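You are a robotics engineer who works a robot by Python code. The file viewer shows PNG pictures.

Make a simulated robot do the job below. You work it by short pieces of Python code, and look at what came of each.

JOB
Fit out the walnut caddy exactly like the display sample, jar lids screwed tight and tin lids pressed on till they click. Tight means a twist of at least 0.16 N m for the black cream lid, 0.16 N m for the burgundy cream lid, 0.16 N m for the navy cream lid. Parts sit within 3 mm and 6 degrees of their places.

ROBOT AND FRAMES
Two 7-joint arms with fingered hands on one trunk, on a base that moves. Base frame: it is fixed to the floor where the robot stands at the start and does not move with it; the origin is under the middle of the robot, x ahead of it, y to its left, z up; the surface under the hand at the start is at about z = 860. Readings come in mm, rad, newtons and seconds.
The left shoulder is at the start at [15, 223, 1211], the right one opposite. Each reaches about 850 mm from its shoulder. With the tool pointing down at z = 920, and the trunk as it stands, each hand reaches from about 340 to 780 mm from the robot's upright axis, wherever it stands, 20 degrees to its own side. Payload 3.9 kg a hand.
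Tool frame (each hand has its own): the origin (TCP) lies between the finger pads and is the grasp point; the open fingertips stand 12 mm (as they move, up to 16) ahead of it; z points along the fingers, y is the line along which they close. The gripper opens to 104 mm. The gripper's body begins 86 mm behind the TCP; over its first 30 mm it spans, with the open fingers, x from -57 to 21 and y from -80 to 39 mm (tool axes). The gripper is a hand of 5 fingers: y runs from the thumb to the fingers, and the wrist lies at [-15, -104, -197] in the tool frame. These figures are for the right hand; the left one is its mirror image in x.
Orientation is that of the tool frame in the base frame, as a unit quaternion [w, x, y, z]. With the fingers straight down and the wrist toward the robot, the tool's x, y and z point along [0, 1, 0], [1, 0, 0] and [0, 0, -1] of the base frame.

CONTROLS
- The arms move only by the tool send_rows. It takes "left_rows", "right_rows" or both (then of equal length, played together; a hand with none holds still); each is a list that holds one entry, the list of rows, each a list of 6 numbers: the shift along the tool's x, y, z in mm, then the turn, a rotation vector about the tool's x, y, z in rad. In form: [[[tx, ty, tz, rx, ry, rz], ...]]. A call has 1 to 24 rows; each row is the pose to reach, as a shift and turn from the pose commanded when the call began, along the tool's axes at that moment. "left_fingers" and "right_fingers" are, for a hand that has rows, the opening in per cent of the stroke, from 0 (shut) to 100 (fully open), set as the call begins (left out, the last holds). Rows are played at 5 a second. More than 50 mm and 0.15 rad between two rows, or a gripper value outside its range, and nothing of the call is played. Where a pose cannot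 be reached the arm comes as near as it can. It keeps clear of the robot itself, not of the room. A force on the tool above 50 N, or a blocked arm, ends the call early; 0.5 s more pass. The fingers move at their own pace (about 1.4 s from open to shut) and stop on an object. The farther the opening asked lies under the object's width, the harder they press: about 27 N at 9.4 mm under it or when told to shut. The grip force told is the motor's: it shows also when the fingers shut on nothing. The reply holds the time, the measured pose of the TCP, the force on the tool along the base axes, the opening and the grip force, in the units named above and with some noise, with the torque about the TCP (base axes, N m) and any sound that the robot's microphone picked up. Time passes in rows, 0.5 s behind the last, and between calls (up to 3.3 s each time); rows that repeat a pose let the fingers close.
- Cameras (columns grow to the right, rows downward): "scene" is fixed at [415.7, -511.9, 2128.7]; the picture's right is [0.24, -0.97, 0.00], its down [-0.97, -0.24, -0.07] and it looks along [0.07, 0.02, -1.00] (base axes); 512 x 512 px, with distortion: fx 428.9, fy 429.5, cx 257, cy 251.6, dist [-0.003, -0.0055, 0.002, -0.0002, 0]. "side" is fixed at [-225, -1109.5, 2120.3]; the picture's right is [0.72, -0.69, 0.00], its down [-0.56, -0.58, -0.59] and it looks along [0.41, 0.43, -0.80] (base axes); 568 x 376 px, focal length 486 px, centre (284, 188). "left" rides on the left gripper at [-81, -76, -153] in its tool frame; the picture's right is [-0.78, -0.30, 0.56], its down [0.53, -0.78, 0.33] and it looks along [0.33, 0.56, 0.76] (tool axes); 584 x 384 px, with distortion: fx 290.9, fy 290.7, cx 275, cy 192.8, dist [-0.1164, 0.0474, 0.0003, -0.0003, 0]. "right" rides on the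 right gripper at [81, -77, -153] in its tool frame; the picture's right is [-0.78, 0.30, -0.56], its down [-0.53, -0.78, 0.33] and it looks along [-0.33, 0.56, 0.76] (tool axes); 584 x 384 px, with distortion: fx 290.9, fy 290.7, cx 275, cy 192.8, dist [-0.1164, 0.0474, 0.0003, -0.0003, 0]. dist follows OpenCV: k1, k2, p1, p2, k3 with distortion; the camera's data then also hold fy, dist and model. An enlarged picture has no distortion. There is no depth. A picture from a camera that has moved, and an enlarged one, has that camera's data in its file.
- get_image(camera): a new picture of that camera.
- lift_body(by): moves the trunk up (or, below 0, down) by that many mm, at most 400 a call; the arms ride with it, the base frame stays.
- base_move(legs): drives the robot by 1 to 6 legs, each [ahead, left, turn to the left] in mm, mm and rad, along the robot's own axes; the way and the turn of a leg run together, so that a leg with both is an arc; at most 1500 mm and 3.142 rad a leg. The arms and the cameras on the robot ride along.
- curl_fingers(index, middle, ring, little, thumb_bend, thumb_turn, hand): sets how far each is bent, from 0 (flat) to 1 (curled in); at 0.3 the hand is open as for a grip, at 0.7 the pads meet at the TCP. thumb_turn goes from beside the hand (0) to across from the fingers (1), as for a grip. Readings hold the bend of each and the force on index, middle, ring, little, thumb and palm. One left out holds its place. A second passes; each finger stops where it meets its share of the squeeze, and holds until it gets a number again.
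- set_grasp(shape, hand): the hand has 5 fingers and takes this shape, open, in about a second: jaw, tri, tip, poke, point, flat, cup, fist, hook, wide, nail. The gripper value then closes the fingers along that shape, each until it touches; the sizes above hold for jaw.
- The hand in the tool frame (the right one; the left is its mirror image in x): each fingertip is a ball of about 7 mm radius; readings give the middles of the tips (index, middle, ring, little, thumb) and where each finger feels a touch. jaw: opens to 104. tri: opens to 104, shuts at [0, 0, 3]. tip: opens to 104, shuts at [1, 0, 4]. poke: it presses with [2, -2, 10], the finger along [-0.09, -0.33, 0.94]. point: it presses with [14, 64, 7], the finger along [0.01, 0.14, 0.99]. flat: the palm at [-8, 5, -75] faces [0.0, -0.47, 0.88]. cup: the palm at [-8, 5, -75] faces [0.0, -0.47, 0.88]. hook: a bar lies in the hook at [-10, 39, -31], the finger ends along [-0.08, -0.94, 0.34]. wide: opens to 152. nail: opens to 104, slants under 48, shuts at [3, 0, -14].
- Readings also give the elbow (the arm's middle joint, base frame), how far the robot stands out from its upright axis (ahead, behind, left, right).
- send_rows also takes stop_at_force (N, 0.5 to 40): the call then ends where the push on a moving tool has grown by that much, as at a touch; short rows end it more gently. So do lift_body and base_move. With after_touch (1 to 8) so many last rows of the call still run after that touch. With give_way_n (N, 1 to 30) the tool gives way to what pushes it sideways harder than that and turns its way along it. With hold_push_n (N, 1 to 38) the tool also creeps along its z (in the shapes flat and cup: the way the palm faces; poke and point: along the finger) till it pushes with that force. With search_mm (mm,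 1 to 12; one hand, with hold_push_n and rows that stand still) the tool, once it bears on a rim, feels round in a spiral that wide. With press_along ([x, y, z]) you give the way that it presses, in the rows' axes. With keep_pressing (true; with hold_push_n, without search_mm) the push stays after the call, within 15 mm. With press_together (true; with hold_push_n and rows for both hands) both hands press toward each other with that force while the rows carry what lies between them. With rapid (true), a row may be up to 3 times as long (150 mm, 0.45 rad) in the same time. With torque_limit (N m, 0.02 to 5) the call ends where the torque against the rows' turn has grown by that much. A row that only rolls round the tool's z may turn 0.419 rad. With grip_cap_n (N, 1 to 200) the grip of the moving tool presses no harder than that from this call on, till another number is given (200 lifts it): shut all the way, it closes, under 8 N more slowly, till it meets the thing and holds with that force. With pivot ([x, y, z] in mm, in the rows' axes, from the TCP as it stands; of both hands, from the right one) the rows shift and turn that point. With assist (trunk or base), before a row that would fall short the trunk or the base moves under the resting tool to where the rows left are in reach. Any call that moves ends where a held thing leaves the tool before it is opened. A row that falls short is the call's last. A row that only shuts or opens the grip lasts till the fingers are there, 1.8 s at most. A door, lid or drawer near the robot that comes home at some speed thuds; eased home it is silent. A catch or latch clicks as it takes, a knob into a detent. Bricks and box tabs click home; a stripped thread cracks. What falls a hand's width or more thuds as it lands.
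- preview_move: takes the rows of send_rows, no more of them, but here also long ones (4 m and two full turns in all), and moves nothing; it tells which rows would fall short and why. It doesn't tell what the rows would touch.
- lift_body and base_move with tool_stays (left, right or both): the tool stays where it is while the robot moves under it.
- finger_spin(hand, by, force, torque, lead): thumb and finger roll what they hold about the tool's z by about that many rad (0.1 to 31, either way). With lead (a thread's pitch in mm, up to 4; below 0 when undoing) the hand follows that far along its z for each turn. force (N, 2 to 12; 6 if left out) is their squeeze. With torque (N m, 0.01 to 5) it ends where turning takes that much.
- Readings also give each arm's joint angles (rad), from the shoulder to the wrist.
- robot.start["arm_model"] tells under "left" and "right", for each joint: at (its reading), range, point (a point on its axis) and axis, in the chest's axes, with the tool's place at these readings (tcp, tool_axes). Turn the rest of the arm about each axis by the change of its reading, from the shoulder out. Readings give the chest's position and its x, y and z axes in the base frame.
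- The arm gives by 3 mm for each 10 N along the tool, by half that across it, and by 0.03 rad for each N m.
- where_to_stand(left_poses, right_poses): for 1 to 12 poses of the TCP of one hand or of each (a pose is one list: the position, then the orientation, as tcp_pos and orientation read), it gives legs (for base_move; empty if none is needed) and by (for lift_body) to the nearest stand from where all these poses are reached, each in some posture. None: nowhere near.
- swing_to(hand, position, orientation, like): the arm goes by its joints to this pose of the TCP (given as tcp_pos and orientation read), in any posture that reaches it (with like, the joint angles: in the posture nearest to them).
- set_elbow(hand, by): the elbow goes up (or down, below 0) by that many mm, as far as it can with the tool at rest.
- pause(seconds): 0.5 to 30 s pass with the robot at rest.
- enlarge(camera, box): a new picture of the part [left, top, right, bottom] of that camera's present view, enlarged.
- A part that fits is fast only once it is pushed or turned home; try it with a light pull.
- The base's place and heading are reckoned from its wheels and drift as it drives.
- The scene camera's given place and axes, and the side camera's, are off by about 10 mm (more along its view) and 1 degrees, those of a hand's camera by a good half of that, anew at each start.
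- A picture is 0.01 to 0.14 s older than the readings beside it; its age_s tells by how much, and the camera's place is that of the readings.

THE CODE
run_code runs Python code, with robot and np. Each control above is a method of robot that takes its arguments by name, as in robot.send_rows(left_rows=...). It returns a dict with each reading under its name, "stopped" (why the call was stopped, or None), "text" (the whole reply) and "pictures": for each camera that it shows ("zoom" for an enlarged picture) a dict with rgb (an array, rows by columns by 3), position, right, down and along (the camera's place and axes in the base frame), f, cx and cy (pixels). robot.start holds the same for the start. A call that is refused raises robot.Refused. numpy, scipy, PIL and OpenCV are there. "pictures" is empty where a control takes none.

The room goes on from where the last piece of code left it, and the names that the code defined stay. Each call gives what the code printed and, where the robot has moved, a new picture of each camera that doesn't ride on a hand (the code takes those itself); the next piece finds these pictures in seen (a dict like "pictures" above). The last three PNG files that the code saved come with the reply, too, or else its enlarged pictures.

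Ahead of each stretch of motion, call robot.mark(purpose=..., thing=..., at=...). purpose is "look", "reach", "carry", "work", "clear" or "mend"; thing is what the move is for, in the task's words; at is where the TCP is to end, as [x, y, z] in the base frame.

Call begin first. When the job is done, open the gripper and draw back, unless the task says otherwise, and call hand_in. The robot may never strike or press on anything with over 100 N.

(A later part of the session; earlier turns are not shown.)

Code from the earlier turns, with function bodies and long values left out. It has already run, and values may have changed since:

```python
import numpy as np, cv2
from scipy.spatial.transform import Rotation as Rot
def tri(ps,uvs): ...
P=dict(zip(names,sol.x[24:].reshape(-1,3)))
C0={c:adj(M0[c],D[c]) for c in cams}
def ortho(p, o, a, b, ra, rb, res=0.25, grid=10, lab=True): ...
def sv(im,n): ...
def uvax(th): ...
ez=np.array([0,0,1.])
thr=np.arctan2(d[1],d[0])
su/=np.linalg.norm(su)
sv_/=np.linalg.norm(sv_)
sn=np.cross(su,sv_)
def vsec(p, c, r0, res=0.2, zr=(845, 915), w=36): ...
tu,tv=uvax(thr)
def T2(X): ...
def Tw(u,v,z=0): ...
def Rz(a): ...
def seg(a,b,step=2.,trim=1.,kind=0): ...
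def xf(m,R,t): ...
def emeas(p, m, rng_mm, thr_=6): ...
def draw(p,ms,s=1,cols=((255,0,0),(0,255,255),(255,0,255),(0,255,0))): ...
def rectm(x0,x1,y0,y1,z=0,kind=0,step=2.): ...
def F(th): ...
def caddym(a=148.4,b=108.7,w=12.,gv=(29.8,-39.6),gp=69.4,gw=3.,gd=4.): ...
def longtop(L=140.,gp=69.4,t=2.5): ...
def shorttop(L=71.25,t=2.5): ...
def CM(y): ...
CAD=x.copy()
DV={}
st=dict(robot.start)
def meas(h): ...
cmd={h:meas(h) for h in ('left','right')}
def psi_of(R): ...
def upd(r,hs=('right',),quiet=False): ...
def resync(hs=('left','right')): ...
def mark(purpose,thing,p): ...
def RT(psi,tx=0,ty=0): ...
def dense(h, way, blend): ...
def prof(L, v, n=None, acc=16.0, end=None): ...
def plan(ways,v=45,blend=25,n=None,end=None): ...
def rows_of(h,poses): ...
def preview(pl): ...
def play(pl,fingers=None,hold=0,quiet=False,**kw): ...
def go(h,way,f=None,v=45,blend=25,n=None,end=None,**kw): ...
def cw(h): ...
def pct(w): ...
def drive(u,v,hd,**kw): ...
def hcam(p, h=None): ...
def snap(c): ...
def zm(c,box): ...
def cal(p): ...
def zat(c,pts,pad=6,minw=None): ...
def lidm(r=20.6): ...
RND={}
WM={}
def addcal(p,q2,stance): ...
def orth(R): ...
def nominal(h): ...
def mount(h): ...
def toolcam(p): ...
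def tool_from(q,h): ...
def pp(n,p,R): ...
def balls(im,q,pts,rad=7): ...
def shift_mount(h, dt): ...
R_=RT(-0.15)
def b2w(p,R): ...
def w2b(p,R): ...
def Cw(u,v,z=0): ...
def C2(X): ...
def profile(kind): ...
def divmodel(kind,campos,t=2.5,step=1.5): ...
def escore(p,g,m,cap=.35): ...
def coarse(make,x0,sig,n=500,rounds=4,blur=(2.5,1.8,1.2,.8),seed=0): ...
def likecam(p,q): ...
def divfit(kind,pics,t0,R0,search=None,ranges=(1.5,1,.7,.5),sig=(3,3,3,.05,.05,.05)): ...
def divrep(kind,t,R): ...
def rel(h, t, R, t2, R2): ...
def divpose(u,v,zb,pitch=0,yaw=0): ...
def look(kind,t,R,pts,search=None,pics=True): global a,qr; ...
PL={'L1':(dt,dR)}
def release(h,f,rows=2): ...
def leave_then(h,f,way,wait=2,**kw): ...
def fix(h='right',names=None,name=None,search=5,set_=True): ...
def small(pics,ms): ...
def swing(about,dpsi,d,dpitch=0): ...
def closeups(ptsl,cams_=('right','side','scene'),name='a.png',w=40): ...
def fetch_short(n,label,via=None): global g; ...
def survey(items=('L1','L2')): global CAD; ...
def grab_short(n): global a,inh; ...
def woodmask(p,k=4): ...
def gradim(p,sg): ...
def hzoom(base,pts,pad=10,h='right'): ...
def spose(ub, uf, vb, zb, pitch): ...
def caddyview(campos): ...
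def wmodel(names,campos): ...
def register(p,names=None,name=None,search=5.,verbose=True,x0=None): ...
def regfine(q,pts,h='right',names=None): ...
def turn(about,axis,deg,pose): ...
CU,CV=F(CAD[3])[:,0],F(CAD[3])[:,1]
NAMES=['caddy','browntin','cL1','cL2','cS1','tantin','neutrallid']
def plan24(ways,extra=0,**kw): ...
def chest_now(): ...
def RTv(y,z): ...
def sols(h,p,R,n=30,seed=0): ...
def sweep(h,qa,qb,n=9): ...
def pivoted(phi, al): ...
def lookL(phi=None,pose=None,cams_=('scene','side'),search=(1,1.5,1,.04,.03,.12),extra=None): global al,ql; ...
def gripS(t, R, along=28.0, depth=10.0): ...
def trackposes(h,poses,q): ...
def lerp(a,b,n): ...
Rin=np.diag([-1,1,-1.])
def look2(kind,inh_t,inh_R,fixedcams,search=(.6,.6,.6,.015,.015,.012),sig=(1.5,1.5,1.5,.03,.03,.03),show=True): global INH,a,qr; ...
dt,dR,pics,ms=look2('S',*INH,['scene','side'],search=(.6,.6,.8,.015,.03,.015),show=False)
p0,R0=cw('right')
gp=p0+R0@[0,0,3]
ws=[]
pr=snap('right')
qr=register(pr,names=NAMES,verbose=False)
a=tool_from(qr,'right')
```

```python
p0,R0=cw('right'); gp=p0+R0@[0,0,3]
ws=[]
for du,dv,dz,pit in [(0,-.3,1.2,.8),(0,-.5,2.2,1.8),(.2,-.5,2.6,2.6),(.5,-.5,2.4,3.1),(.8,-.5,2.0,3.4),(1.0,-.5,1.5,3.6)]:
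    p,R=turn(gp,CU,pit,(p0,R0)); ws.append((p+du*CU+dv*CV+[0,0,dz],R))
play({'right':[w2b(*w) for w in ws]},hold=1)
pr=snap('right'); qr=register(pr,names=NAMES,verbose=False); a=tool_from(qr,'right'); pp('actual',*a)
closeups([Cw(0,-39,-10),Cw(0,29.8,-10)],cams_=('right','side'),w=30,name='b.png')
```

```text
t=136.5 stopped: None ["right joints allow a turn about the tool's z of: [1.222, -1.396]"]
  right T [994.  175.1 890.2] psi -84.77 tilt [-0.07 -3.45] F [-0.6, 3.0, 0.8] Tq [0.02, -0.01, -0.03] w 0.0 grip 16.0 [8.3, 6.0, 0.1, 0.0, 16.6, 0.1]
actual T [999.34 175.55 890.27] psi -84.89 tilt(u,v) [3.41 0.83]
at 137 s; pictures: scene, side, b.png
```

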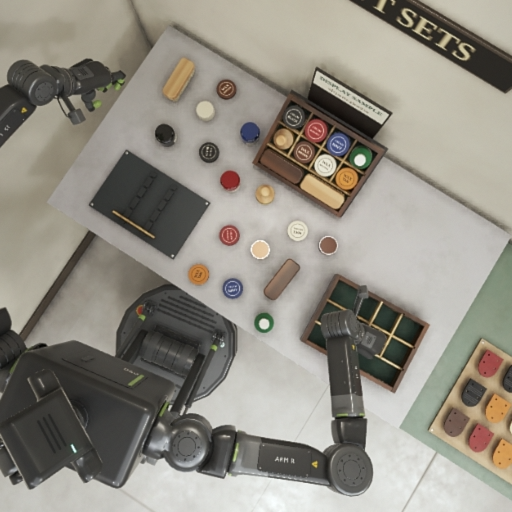

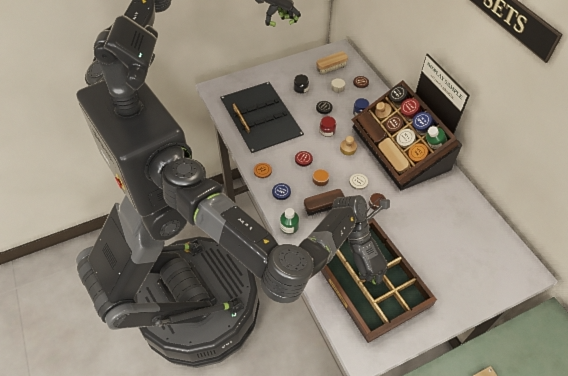

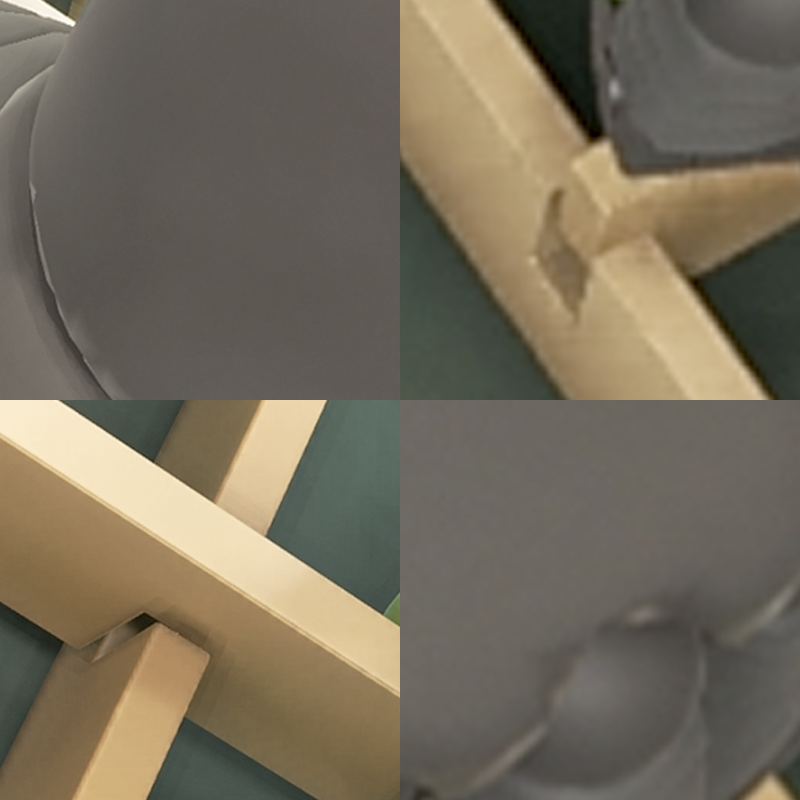

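```python
p0,R0=cw('right'); gp=p0+R0@[0,0,3]
ws=[]
for du,dz,pit in [(-.8,-1.5,-.2),(-1.3,-4,-.5),(-1.4,-6.5,-.7),(-1.4,-8.5,-.7),(-1.4,-10.5,-.7)]:
    p,R=turn(gp,CU,pit,(p0,R0)); ws.append((p+du*CU+[0,0,dz],R))
play({'right':[w2b(*w) for w in ws]},stop_at_force=7); print(st.get('right_touch'))
pr=snap('right'); qr=register(pr,names=NAMES,verbose=False); a=tool_from(qr,'right'); pp('actual',*a)
closeups([Cw(0,-39,-10),Cw(0,29.8,-10)],cams_=('right','side'),w=30,name='b.png')
```

```text
t=137.7 stopped: None ["right joints allow a turn about the tool's z of: [1.222, -1.396]"]
  right T [994.5 174.6 881.1] psi -84.76 tilt [-0.2  -3.55] F [-0.9, -0.7, 4.9] Tq [0.03, 0.0, -0.01] w 0.0 grip 16.0 [9.7, 7.8, 0.1, 0.0, 17.0, 0.1]
[[8.4, 0.0, 2.7], [-8.4, 0.7, 4.2], None, None, [-0.3, -5.2, 3.3]]
actual T [998.09 175.6  882.22] psi -84.97 tilt(u,v) [3.46 0.92]
at 138 s; pictures: scene, side, b.png
```

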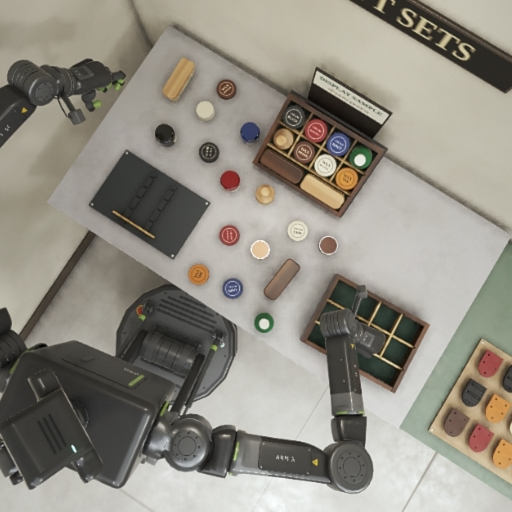

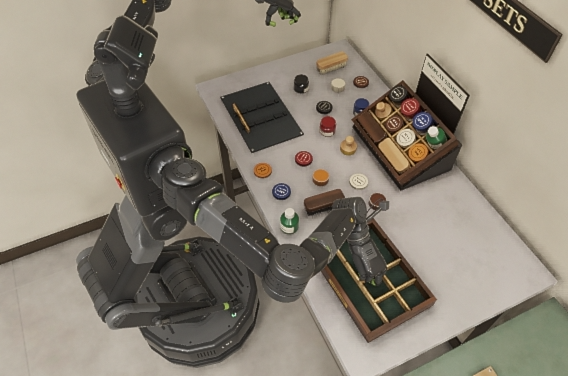

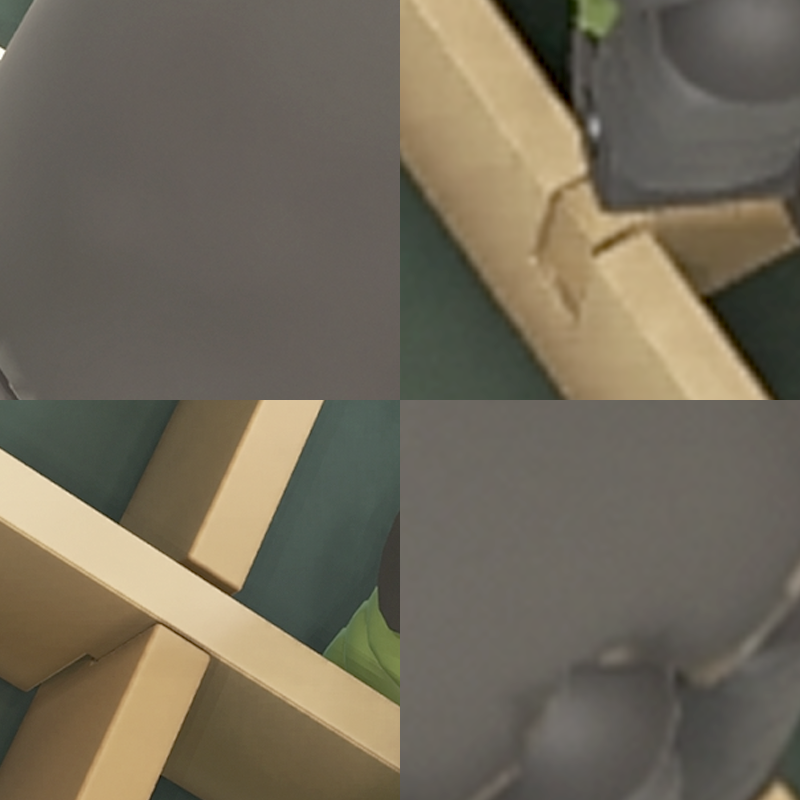

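```python
cmd['right']=w2b(a[0]-[0,0,2],a[1])
PL['S2']=(Cw(0,29.3,-9.3),F(CAD[3]-np.pi/2))
ERR=6.5*tu-3*tv+0*ez
g=DV['S3'][:3]+29*tu; g[2]=881.8
p0,R0=cw('right')
pl=plan24({'right':[(p0+[0,0,44],R0),(p0+[0,0,68]-50*tu+20*tv,R0),(Tw(700,225,965),RT(-38)),(g+ERR+[0,0,55]+70*tu+25*tv,R_),(g+ERR+[0,0,24],R_)]},extra=2,blend=14); pl['right']=[cmd['right']]*2+pl['right']
preview(pl)
mark('reach','third short divider',g)
r=play(pl,{'right':18})
a=fix()
x,SV,zs,zd=survey(('L1','L2','S1','S2'))
sv(np.hstack([snap('right')['rgb'],zs['rgb'][64:448]]),'a.png')
```

```text
preview 23 rows: every row is in reach
right fingertips at the last pose, as now bent (base frame): [[509.0, -142.0, 909.0], [504.0, -157.0, 909.0], [490.0, -171.0, 979.0], [485.0, -182.0, 984.0], [492.0, -145.0, 910.0]]
t=145.3 stopped: None ["right joints allow a turn about the tool's z of: [0.873, -3.316]"]
  right T [297.7  74.1 908.5] psi 0.13 tilt [-0.61  0.27] F [0.7, 0.5, 0.4] Tq [-0.03, 0.04, 0.0] w 18.6 grip 0.0 [0.0, 0.0, 0.0, 0.0, 0.0, 0.0]
  fit [(343, 1760, 0.12)] sd [0.4999 0.3677 0.3483 0.0009 0.0013 0.0006]
  cam shift T [-0.54  4.1   0.34] rot deg T [-0.01  0.03  0.1 ]
actual T [294.94  77.87 908.65] psi 0.07 tilt(u,v) [-0.05 -0.62]
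cmd    T [300.72  79.78 905.8 ] psi -0.15 tilt(u,v) [0. 0.]
  fit [(586, 770, 0.11), (620, 770, 0.08)] sd [0.0274 0.0257 0.0601 0.0002]
caddy moved [-0.17 -0.05  0.02] -0.015
L1 [-0.32 30.06 -9.53] yaw 0.06 pitch 0.12
L2 [ -0.08 -40.07  -9.02] yaw -0.05 pitch -0.21
S1 [69.13 28.75 -9.69] yaw -89.85 pitch -0.09
S2 [-0.39 29.33 -9.74] yaw -90.04 pitch -0.15
at 145 s; pictures: scene, side, a.png
```

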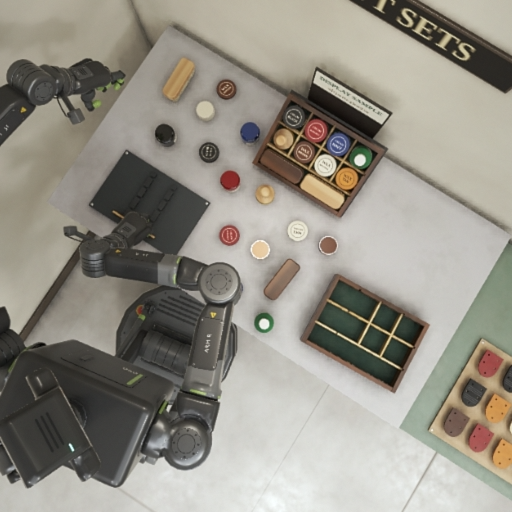

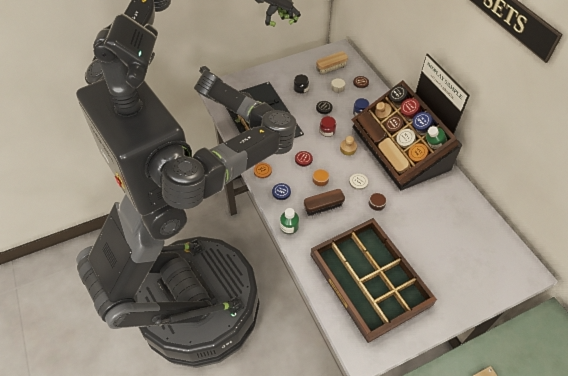

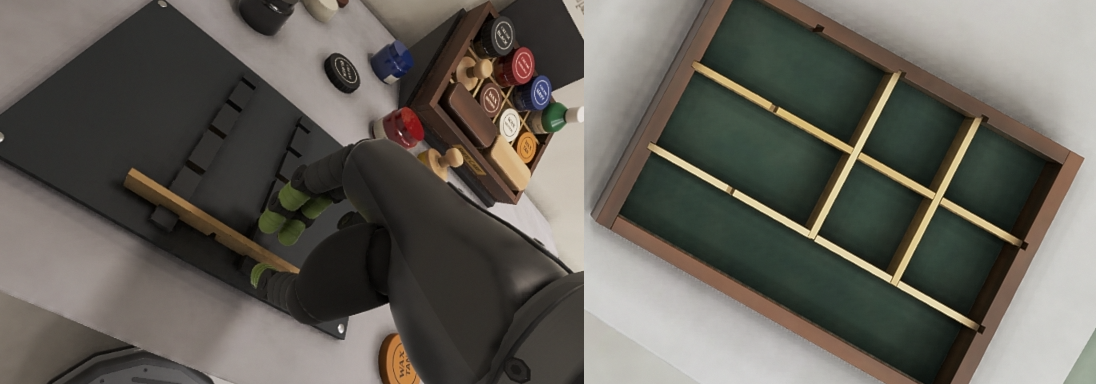

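```python
for n in ('L1','L2'): y=SV[n]; WM['c'+n]=xf(longtop(140.2,69.45),F(y[3]),y[:3]); PL[n]=(y[:3],F(y[3]))
for n in ('S1','S2'): y=SV[n]; WM['c'+n]=xf(shorttop(71.3),F(y[3]),y[:3]); PL[n]=(y[:3],F(y[3]))
NAMES=['caddy','browntin','cL1','cL2','cS1','cS2']
g[2]=880.3
r=go('right',[(g+[0,0,14],R_),(g,R_)],n=5,blend=5,stop_at_force=2); print(st.get('right_touch'))
a=fix()
st['right_touch']=None
play({'right':[w2b(np.r_[g[:2],a[0][2]+(0.4 if r['stopped'] else 0)],R_)]},{'right':0},hold=2,grip_cap_n=16); print(st['right_fingertips'],st.get('right_touch'))
a=fix(); inh=a[1].T@(DV['S3'][:3]-a[0]); print(inh)
sv(zm('right',[200,200,380,320])['rgb'],'a.png')
```

```text
t=147.3 stopped: stopped in row 5 (right hand): the force on the tool changed by as much as was asked; the commanded pose now lies on the row's line, as far along as the tool got ["right joints allow a turn about the tool's z of: [0.873, -3.316]", "stopped in row 5 (right hand): the force on the tool changed by as much as was asked; the commanded pose now lies on the row's line, as far along as the tool got"]
  right T [295.8  79.1 883.3] psi -0.03 tilt [ 0.36 -0.31] F [0.7, -0.3, 1.1] Tq [-0.03, 0.0, 0.01] w 18.9 grip 0.1 [0.0, 0.2, 0.1, 0.1, 0.0, 0.0]
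[[8.4, 0.0, 2.7], [-8.4, 0.7, 4.2], None, None, [-0.3, -5.2, 3.3]]
  fit [(304, 1414, 0.11)] sd [0.3517 0.2042 0.315  0.0007 0.0009 0.0004]
  cam shift T [-0.83  4.17  1.09] rot deg T [-0.11 -0.08  0.03]
actual T [293.61  82.56 883.41] psi -0.08 tilt(u,v) [0.07 0.32]
cmd    T [295.8   79.11 883.3 ] psi -0.03 tilt(u,v) [0.17 0.44]
t=148.5 stopped: None ["right joints allow a turn about the tool's z of: [0.873, -3.316]"]
  right T [296.8  80.  883.6] psi -0.03 tilt [0.15 0.39] F [-0.1, 0.4, 1.7] Tq [0.02, 0.0, -0.01] w 0.0 grip 15.9 [3.1, 2.6, 0.1, 0.0, 7.1, 0.0]
[[9.7, 5.0, 4.7], [-8.5, 6.1, 4.1], [-25.2, -7.1, -56.0], [-35.8, -7.3, -62.0], [-0.6, -10.4, 3.5]] [[9.4, 0.5, 5.3], [-9.3, 1.3, 4.9], None, None, [-0.1, -6.9, 5.7]]
  fit [(237, 1333, 0.13)] sd [0.5575 0.5377 0.6086 0.0015 0.0012 0.0009]
  cam shift T [ 1.61  6.63 -2.23] rot deg T [ 0.14 -0.01 -0.02]
actual T [296.05  86.92 882.5 ] psi -0.04 tilt(u,v) [-0.35  0.09]
cmd    T [294.22  82.78 883.81] psi -0.15 tilt(u,v) [0. 0.]
[30.83864408 -4.1575606  -2.72145061]
at 148 s; pictures: scene, side, a.png
```

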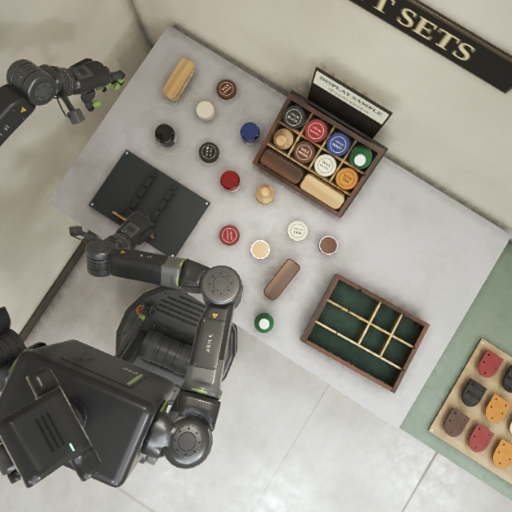

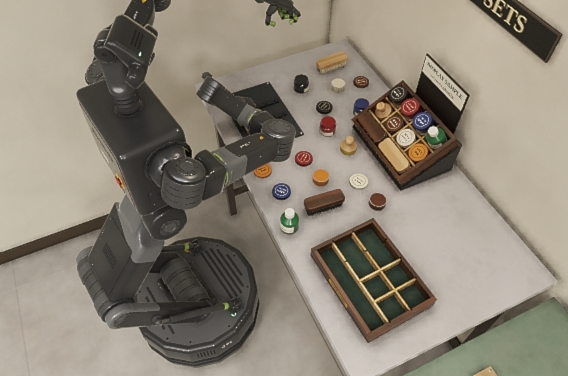

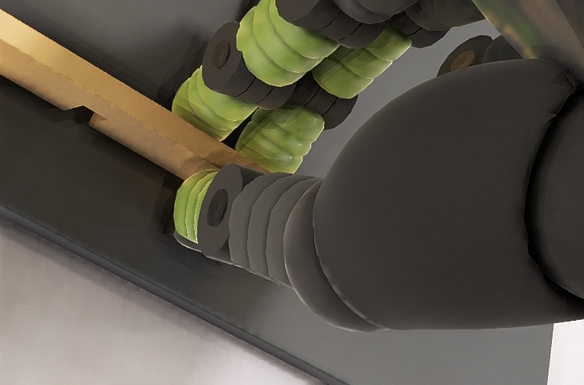

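```python
p0,R0=cw('right')
mark('carry','third short divider',Cw(-69.4,0,-15))
play({'right':[w2b(p0+[0,0,z],R0) for z in (0.5,0.8,3,9,17,25)]}); print(st['right_fingertips'],st.get('right_touch'))
del WM['S3']
pr=snap('right'); qr=register(pr); a=tool_from(qr,'right'); pp('actual',*a); pp('meas',*b2w(*meas('right')))
t,R=a[0]+a[1]@[30,-2.8,-3],a[1]@Rin; ends=[t+R@[s*71,0,-11] for s in (-1,1)]
pics=[woodmask(hzoom(qr,ends,15,'right'),4)]+[woodmask(cal(zat(c,ends,12))) for c in ('scene','side')]
(t3,R3),ms=divfit('S',pics,t,R,search=[1.5,1.5,1.5,.03,.03,.04],sig=(3,3,3,.05,.05,.05))
INH=(a[1].T@(t3-a[0]),a[1].T@R3); print('in hand',INH[0].round(1),np.degrees(Rot.from_matrix(INH[1]@Rin).as_rotvec()).round(1))
ims=[draw(p,[m],1) for p,m in ms]; sv(np.hstack([i[(i.shape[0]-376)//2:][:376] for i in ims]),'a.png')
```

```text
t=150.2 stopped: None ["right joints allow a turn about the tool's z of: [0.873, -3.316]"]
  right T [296.4  78.7 908.7] psi -0.12 tilt [0.03 0.16] F [0.0, -0.1, -0.1] Tq [0.02, 0.0, -0.01] w 0.0 grip 16.0 [7.3, 7.7, 0.0, 0.1, 15.0, 0.0]
[[8.2, 6.1, 3.9], [-7.9, 5.7, 3.8], [-25.3, -4.9, -65.2], [-36.9, -5.6, -70.7], [0.3, -8.9, 2.9]] [[8.3, 1.3, 4.0], [-7.8, 0.3, 4.8], None, None, [0.1, -3.8, 2.7]]
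  fit [(200, 1692, 0.23)] sd [0.5164 0.6303 0.4467 0.0014 0.0013 0.0007]
  cam shift T [ 0.07  4.53 -0.1 ] rot deg T [-0.04  0.06 -0.03]
actual T [295.12  82.41 908.63] psi -0.06 tilt(u,v) [-0.4  -0.01]
meas T [296.37  78.67 908.7 ] psi -0.12 tilt(u,v) [-0.16 -0.03]
  fit [(264, 411, 0.05), (80, 252, 0.3), (46, 453, 0.53)] sd [0.066  0.0625 0.1434 0.0037 0.0025 0.001 ]
in hand [28.5 -2.2 -3.6] [ 0.3 -1.9  0.5]
at 150 s; pictures: scene, side, a.png
```

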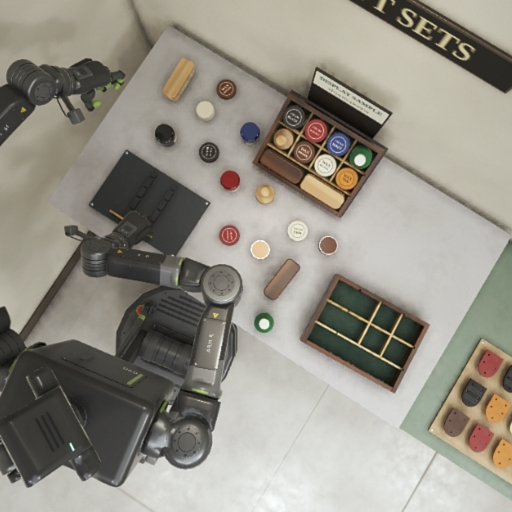

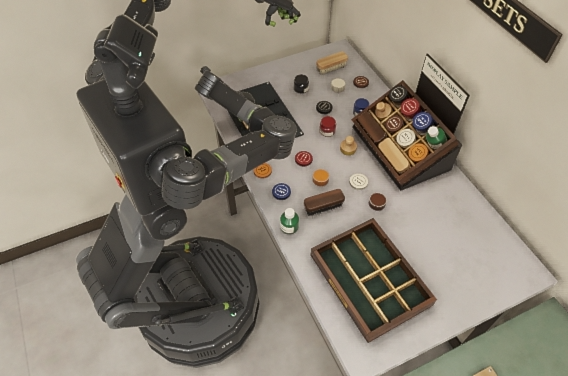

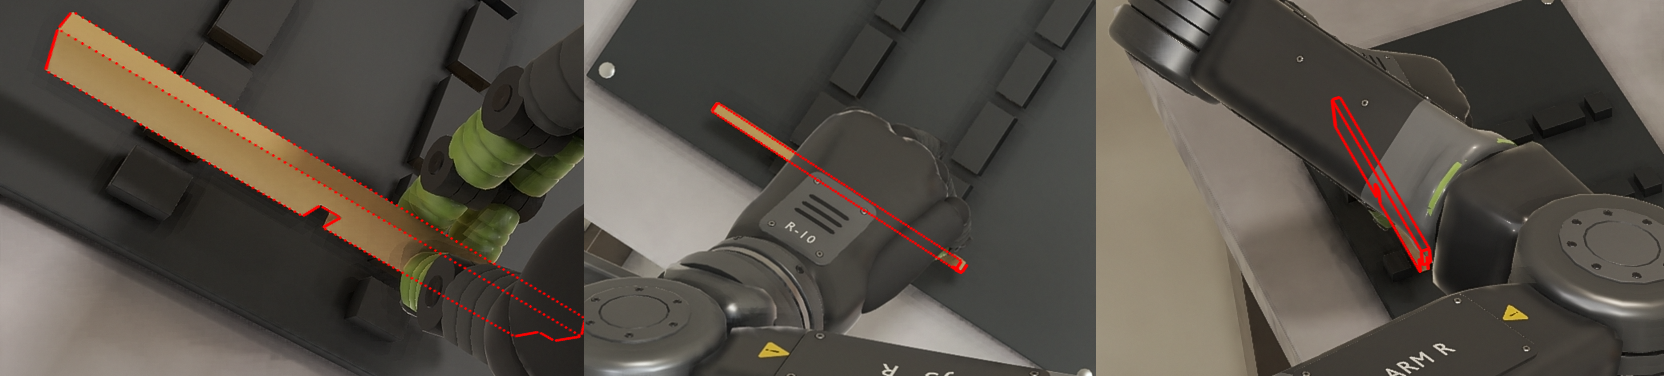

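```python
cmd['right']=w2b(*a); p0,R0=cw('right')
tg=spose(-69.6,-69.5,98.8,9,-2); Rp=tg[1]@INH[1].T; hov=tg[0]-Rp@INH[0]-(6*tu-2*tv-1*ez)
pl=plan24({'right':[(p0+[0,0,35]+50*tu+30*tv,R0),(Tw(660,225,965),RT(-42)),(hov+[0,0,24]-25*tu,Rp),(hov,Rp)]},blend=20,v=38)
r=preview(pl)
if 'every row is in reach' in r['text']:
    r=play(pl); print(st['right_joint angles'],st.get('right_touch'))
    dt,dR,pics,ms=look2('S',*INH,['scene','side'],search=(1,1,1,.03,.03,.04),sig=(2,2,2,.04,.05,.05))
```

```text
preview 21 rows: every row is in reach
right fingertips at the last pose, as now bent (base frame): [[396.0, -780.0, 935.0], [380.0, -776.0, 935.0], [367.0, -760.0, 1004.0], [356.0, -757.0, 1010.0], [392.0, -764.0, 936.0]]
t=155.7 stopped: None ["right joints allow a turn about the tool's z of: [0.873, -4.887]"]
  right T [923.3 172.4 934.1] psi -85.99 tilt [-0.33 -0.77] F [-0.3, -0.3, -0.2] Tq [0.02, -0.03, -0.03] w 0.0 grip 16.2 [8.0, 7.1, 0.0, 0.0, 15.1, 0.1]
[1.538, 1.339, -1.747, 1.936, 0.983, -1.801, 2.276] [[8.9, 1.2, 4.1], [-9.0, 1.2, 3.4], None, None, [-0.5, -3.5, 2.6]]
  fit [(281, 411, 0.05), (242, 421, 0.08), (207, 453, 0.07)] sd [0.047  0.0386 0.0849 0.0026 0.0018 0.0007]
  bottom ends (caddy u,v,z): [-71.35  99.82  14.15] [-69.47 -42.75  16.88] top centre [-70.41  28.96  37.51] rot(uvz) deg [ -0.87  -0.86 -89.24] lean -0.01
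  actual T [927.59 172.36 934.47] psi -86.15 tilt(u,v) [ 0.66 -0.42]
  cmd    T [922.22 173.61 931.65] psi -86.18 tilt(u,v) [ 0.28 -0.1 ]
  in hand [28.32 -2.47 -4.01] [ 0.36  1.25 -0.68]
at 156 s; pictures: scene, side, a.png
```

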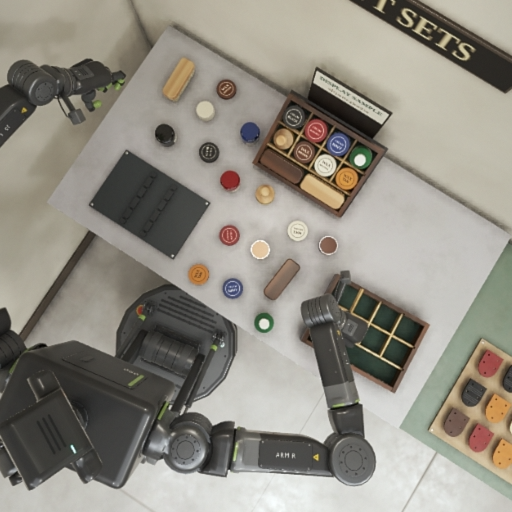

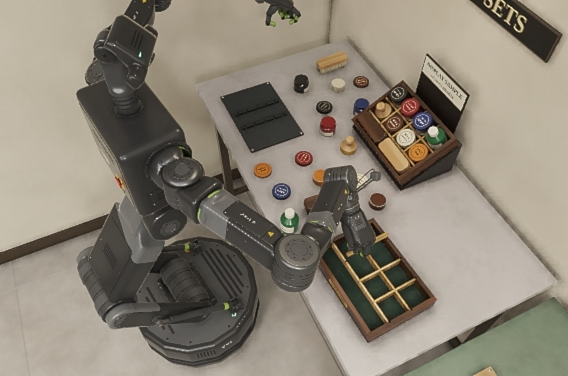

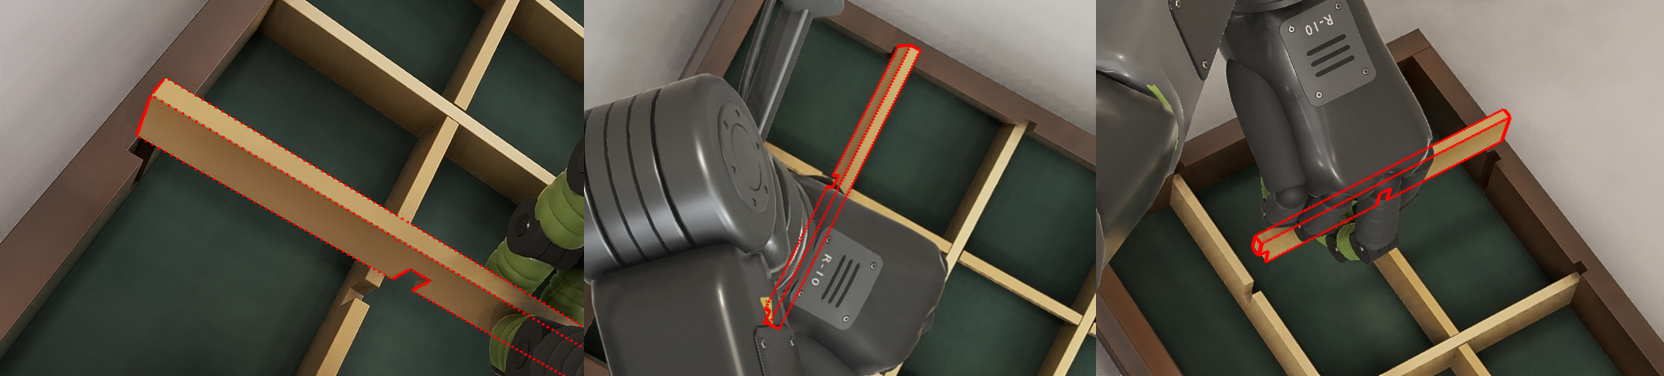

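```python
cmd['right']=w2b(*a)
w=rel('right',dt,dR,*spose(-69.6,-69.6,99.2,1.8,-2))
go('right',[w],n=3,blend=0,hold=1)
dt,dR,pics,ms=look2('S',*INH,['scene','side'],show=False); sv(draw(pics[0],[ms[0][1]]),'a.png')
```

```text
t=156.5 stopped: None ["right joints allow a turn about the tool's z of: [0.873, -4.887]"]
  right T [923.7 170.4 923.3] psi -87.16 tilt [-1.17 -0.07] F [0.3, -0.4, 0.4] Tq [-0.01, -0.01, 0.02] w 0.0 grip 15.3 [7.9, 7.1, 0.0, 0.0, 14.9, 0.0]
  fit [(283, 411, 0.05), (208, 421, 0.08), (210, 453, 0.1)] sd [0.053  0.0397 0.0847 0.0026 0.0018 0.0007]
  bottom ends (caddy u,v,z): [-69.59  98.51   2.07] [-69.98 -44.02   6.71] top centre [-69.71  27.96  26.38] rot(uvz) deg [ -1.61  -1.32 -90.15] lean -0.18
  actual T [928.   171.34 923.5 ] psi -87.06 tilt(u,v) [ 0.45 -1.25]
  cmd    T [928.05 172.05 923.68] psi -86.90 tilt(u,v) [ 0.72 -1.33]
  in hand [28.27 -2.59 -4.23] [-0.08  0.04  0.01]
at 157 s; pictures: scene, side, a.png
```

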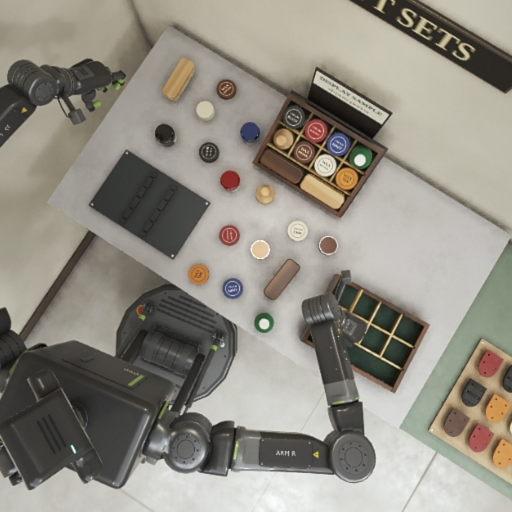

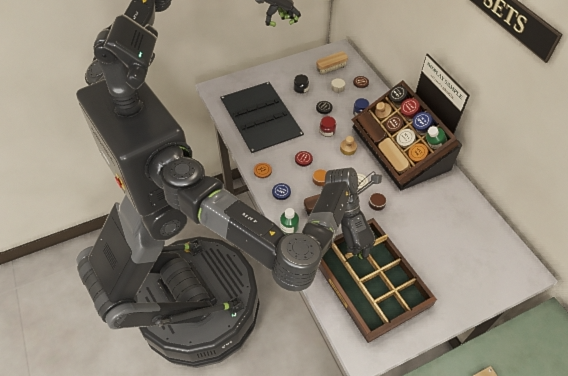

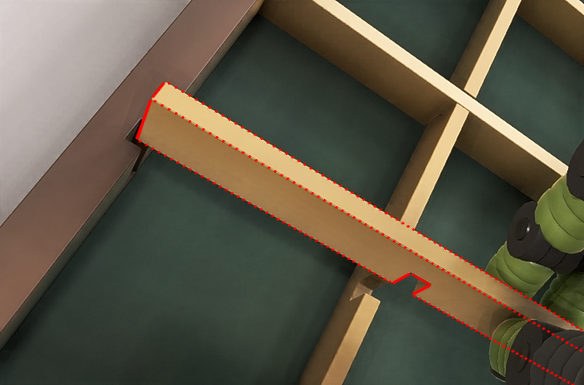

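```python
cmd['right']=w2b(*a)
mark('work','third short divider',Cw(-69.4,0,-13))
ws=[rel('right',dt,dR,*spose(*s)) for s in [(-69.6,-69.9,98.7,0.2,-1.9),(-69.6,-69.9,99.1,-2,-1.7),(-69.6,-69.8,99.7,-4.5,-.9),(-69.6,-69.7,100.3,-6.5,0)]]
play({'right':[w2b(*w) for w in ws]},hold=1)
dt,dR,pics,ms=look2('S',*INH,['scene','side'],search=(.6,.6,.8,.015,.03,.015),show=False); sv(draw(pics[0],[ms[0][1]]),'a.png')
```

```text
t=157.9 stopped: None ["right joints allow a turn about the tool's z of: [0.873, -4.887]"]
  right T [922.6 173.  912.1] psi -87.05 tilt [ 0.49 -0.65] F [-0.7, -0.4, -0.1] Tq [-0.03, 0.01, -0.05] w 0.0 grip 16.1 [8.1, 7.1, 0.1, 0.1, 15.0, 0.0]
  fit [(275, 411, 0.03), (246, 421, 0.06), (211, 453, 0.09)] sd [0.0497 0.0389 0.0823 0.0025 0.0018 0.0007]
  bottom ends (caddy u,v,z): [-69.82 100.58  -7.37] [-70.89 -42.02  -6.75] top centre [-70.26  29.38  14.94] rot(uvz) deg [-3.800e-01 -1.000e-02 -9.043e+01] lean -0.24
  actual T [926.91 172.83 911.9 ] psi -87.21 tilt(u,v) [0.35 0.39]
  cmd    T [928.07 172.52 911.71] psi -86.95 tilt(u,v) [0.52 0.63]
  in hand [28.24 -2.2  -3.59] [ 0.05 -0.03  0.13]
at 158 s; pictures: scene, side, a.png
```

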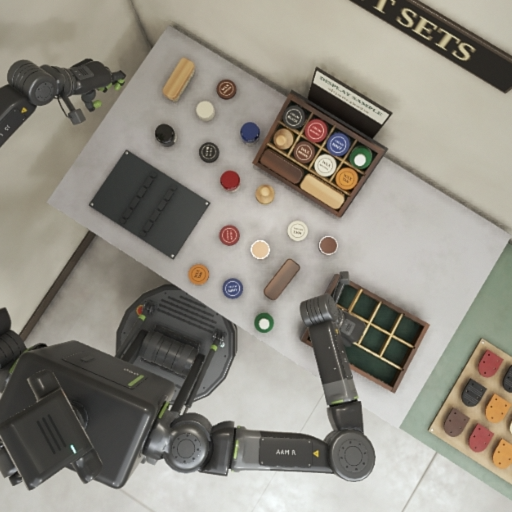

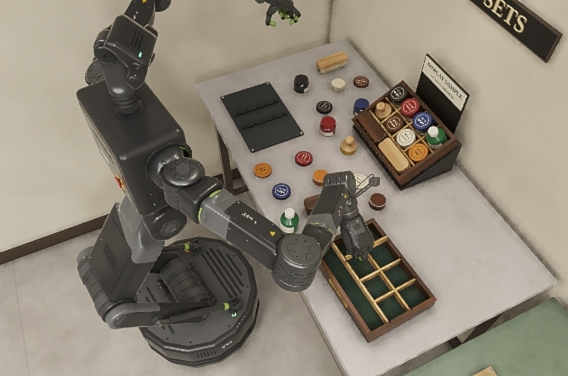

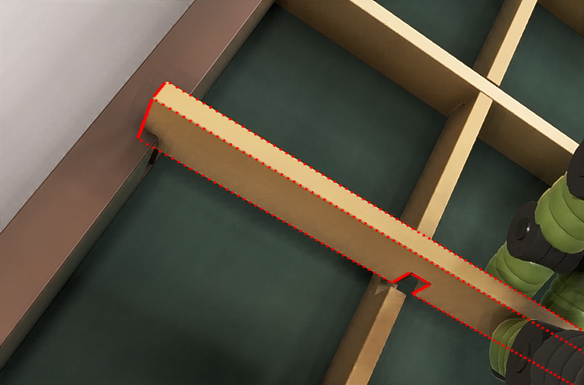

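```python
cmd['right']=w2b(*a)
ws=[rel('right',dt,dR,*spose(*s)) for s in [(-69.7,-70.1,100.6,-8,0),(-69.65,-69.6,100.6,-10.5,.2),(-69.65,-69.55,100.6,-14,.3),(-69.65,-69.55,100.6,-17.3,.4)]]
play({'right':[w2b(*w) for w in ws]},stop_at_force=3)
dt,dR,pics,ms=look2('S',*INH,['scene','side'],search=(.6,.6,.8,.015,.03,.015),show=False)
closeups([Cw(-69.5,-39,-10),Cw(-69.5,29.8,-10)],cams_=('right','side'),w=30,name='b.png')
```

```text
t=159.3 stopped: None ["right joints allow a turn about the tool's z of: [0.873, -1.745]"]
  right T [924.1 171.8 899.8] psi -86.58 tilt [ 0.93 -0.82] F [-1.0, -0.5, 0.6] Tq [-0.03, -0.02, -0.01] w 0.0 grip 16.5 [8.2, 7.1, 0.0, 0.1, 15.2, 0.1]
  fit [(243, 411, 0.04), (211, 411, 0.07), (200, 453, 0.1)] sd [0.0679 0.0402 0.0888 0.0026 0.002  0.0007]
  bottom ends (caddy u,v,z): [-69.91 100.6  -17.99] [-69.51 -42.   -19.05] top centre [-69.68  29.13   3.48] rot(uvz) deg [  0.26   0.4  -89.84] lean -0.09
  actual T [927.92 172.81 899.88] psi -86.75 tilt(u,v) [0.47 0.92]
  cmd    T [927.82 172.72 900.85] psi -86.75 tilt(u,v) [0.55 1.06]
  in hand [28.13 -2.39 -3.9 ] [ 0.    0.16 -0.12]
at 159 s; pictures: scene, side, b.png
```

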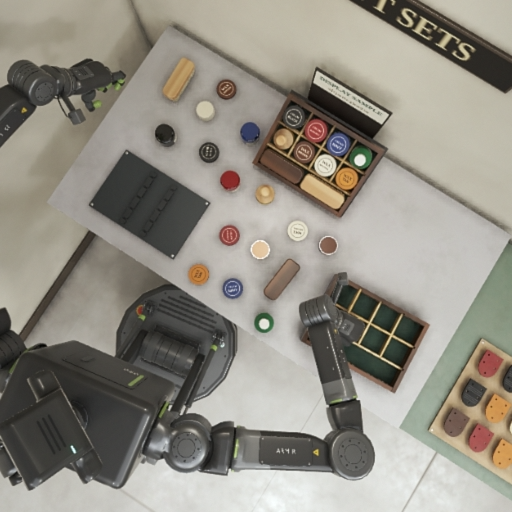

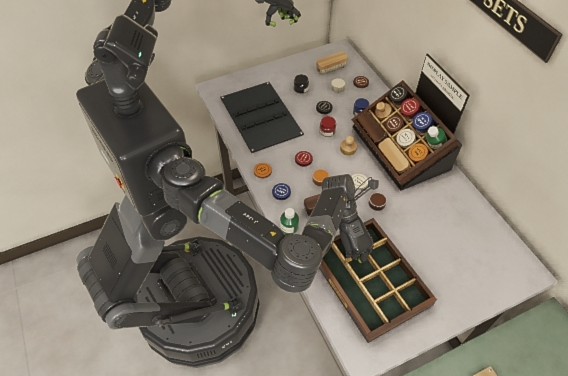

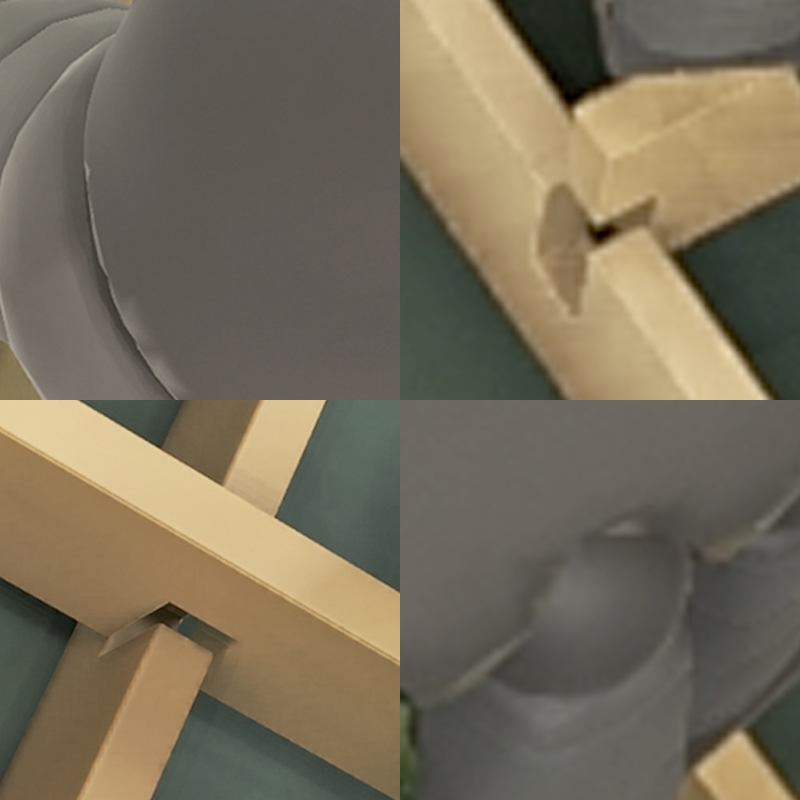

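```python
p0,R0=cw('right')
play({'right':[w2b(p0-[0,0,z]+CU*.1,R0) for z in (1.2,2.8,5,8,11,13.5,15.5)]},stop_at_force=6)
pr=snap('right'); qr=register(pr,names=NAMES,verbose=False); a=tool_from(qr,'right'); pp('actual',*a)
closeups([Cw(-69.5,-39,-10),Cw(-69.5,29.8,-10)],cams_=('right','side'),w=30,name='b.png')
```

```text
t=161.0 stopped: None ["right joints allow a turn about the tool's z of: [0.873, -1.745]"]
  right T [923.8 172.7 885.9] psi -86.25 tilt [ 1.18 -1.54] F [-1.4, -0.1, 3.8] Tq [0.01, 0.06, 0.0] w 0.0 grip 15.7 [8.2, 7.6, 0.1, 0.1, 15.7, 0.0]
actual T [927.33 173.06 886.6 ] psi -86.28 tilt(u,v) [0.81 1.33]
at 161 s; pictures: scene, side, b.png
```

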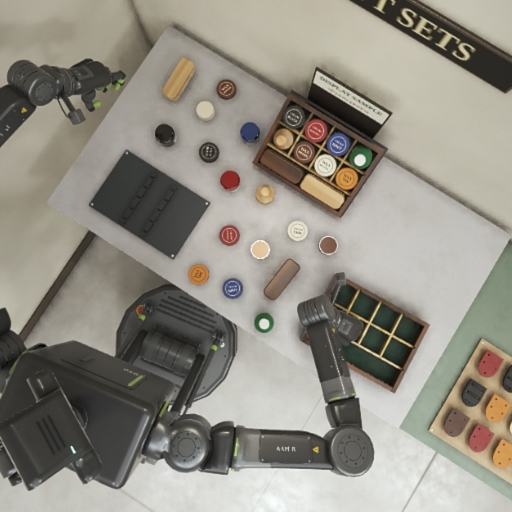

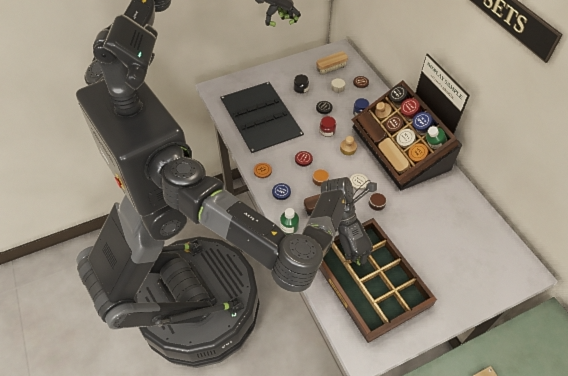

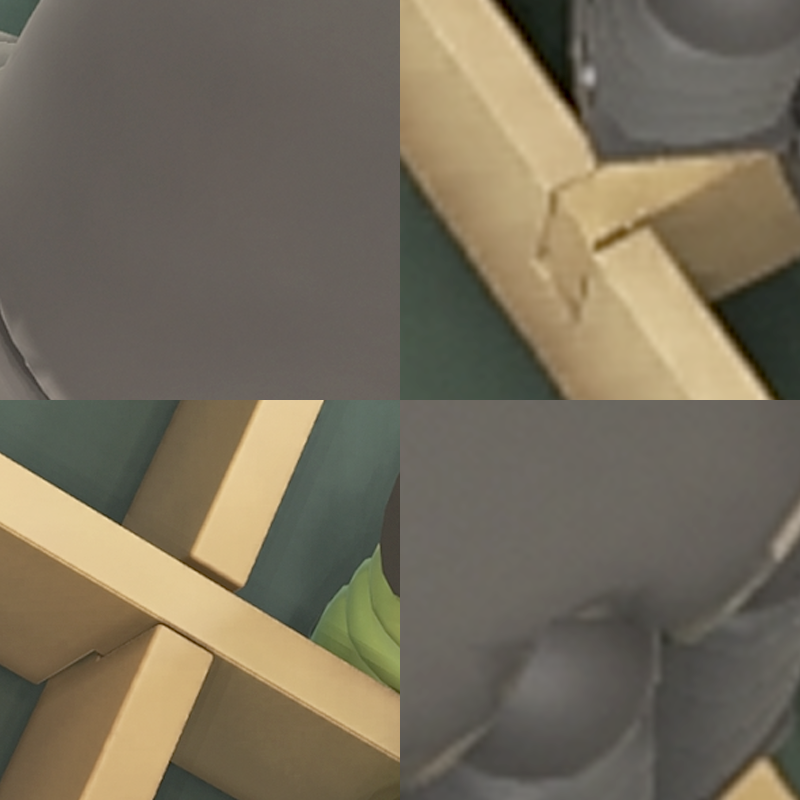

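```python
cmd['right']=w2b(a[0]-[0,0,1.5],a[1])
PL['S3']=(Cw(-69.6,29.3,-9.3),F(CAD[3]-np.pi/2)); WM['cS3']=xf(shorttop(71.3),PL['S3'][1],PL['S3'][0]); NAMES.append('cS3')
sunit=Rz(0)@su; sup=np.cross(sn,su)
TEMPL={}
def patch(p,c,a_,b_,r=19,res=.25):
    im=ortho(p,c,a_,b_,(-r,r),(-r,r),res,0).astype(np.float32).mean(2); n=im.shape[0]; yy,xx=np.mgrid[:n,:n]; m=np.hypot(xx-n/2,yy-n/2)<n/2-3
    im=cv2.GaussianBlur(im,(0,0),1.5); im=(im-im[m].mean())*m; return im/np.linalg.norm(im)
for n,s_ in dict(blacklid='sblack',redlid='sred',navylid='snavy',brownlid='sbrown',neutrallid='sneutral',tanlid='stan').items():
    TEMPL[n]=patch(C0['scene'],P[s_],su,sv_)
def textangle(p,c,n):
    # heading of the lettering's up direction in the table frame, degrees
    best=[]
    for th in np.arange(-180,180,2.):
        u_,v_=uvax(thr+np.radians(th)); im=patch(p,c,u_,v_); T_=TEMPL[n]
        best.append((cv2.matchTemplate(np.pad(im,6).astype(np.float32),T_.astype(np.float32),cv2.TM_CCORR).max(),th))
    return max(best)
TA={}
for n in TEMPL:
    s_,th=textangle(C0['side' if n=='navylid' else 'scene'],RND[n][:3],n); TA[n]=th; print(n,th,round(float(s_),2))
# brushes, dauber, bottle
def tri2(a_,b_): return tri([C0['scene'],C0['side']],[a_,b_])
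print('dauber knob',T2(tri([C0['scene'],C0['side'],C0['right']],[(1130,866),(775,523),(1072,455)])))
o=Tw(0,0,893)
A_=[ortho(C0[c],o,tu,tv,(670,760),(100,260),.3) for c in ('scene','side','right')]; B_=[ortho(C0[c],o,tu,tv,(90,180),(445,605),.3) for c in ('scene','side','left')]
sv(np.hstack(A_+B_),'a.png')
cb=P['cap']; dz_=tri2((1130,866),(775,523))
sv(np.hstack([vsec(C0['side'],cb,0,.25,(845,950),40),vsec(C0['right'],dz_,0,.25,(845,950),40),vsec(C0['side'],dz_,0,.25,(845,950),40),ortho(C0['scene'],np.r_[dz_[:2],885],tu,tv,(-40,40),(-52.5,52.5),.25,5),ortho(C0['scene'],np.r_[cb[:2],910],tu,tv,(-40,40),(-52.5,52.5),.25,5)]),'b.png')
```

```text
blacklid -64.0 0.98
redlid -52.0 0.97
navylid 40.0 0.97
brownlid 76.0 0.98
neutrallid -158.0 0.97
tanlid 100.0 0.99
dauber knob [542.07341107 364.09546679 909.71161813]
at 161 s; pictures: a.png, b.png
```

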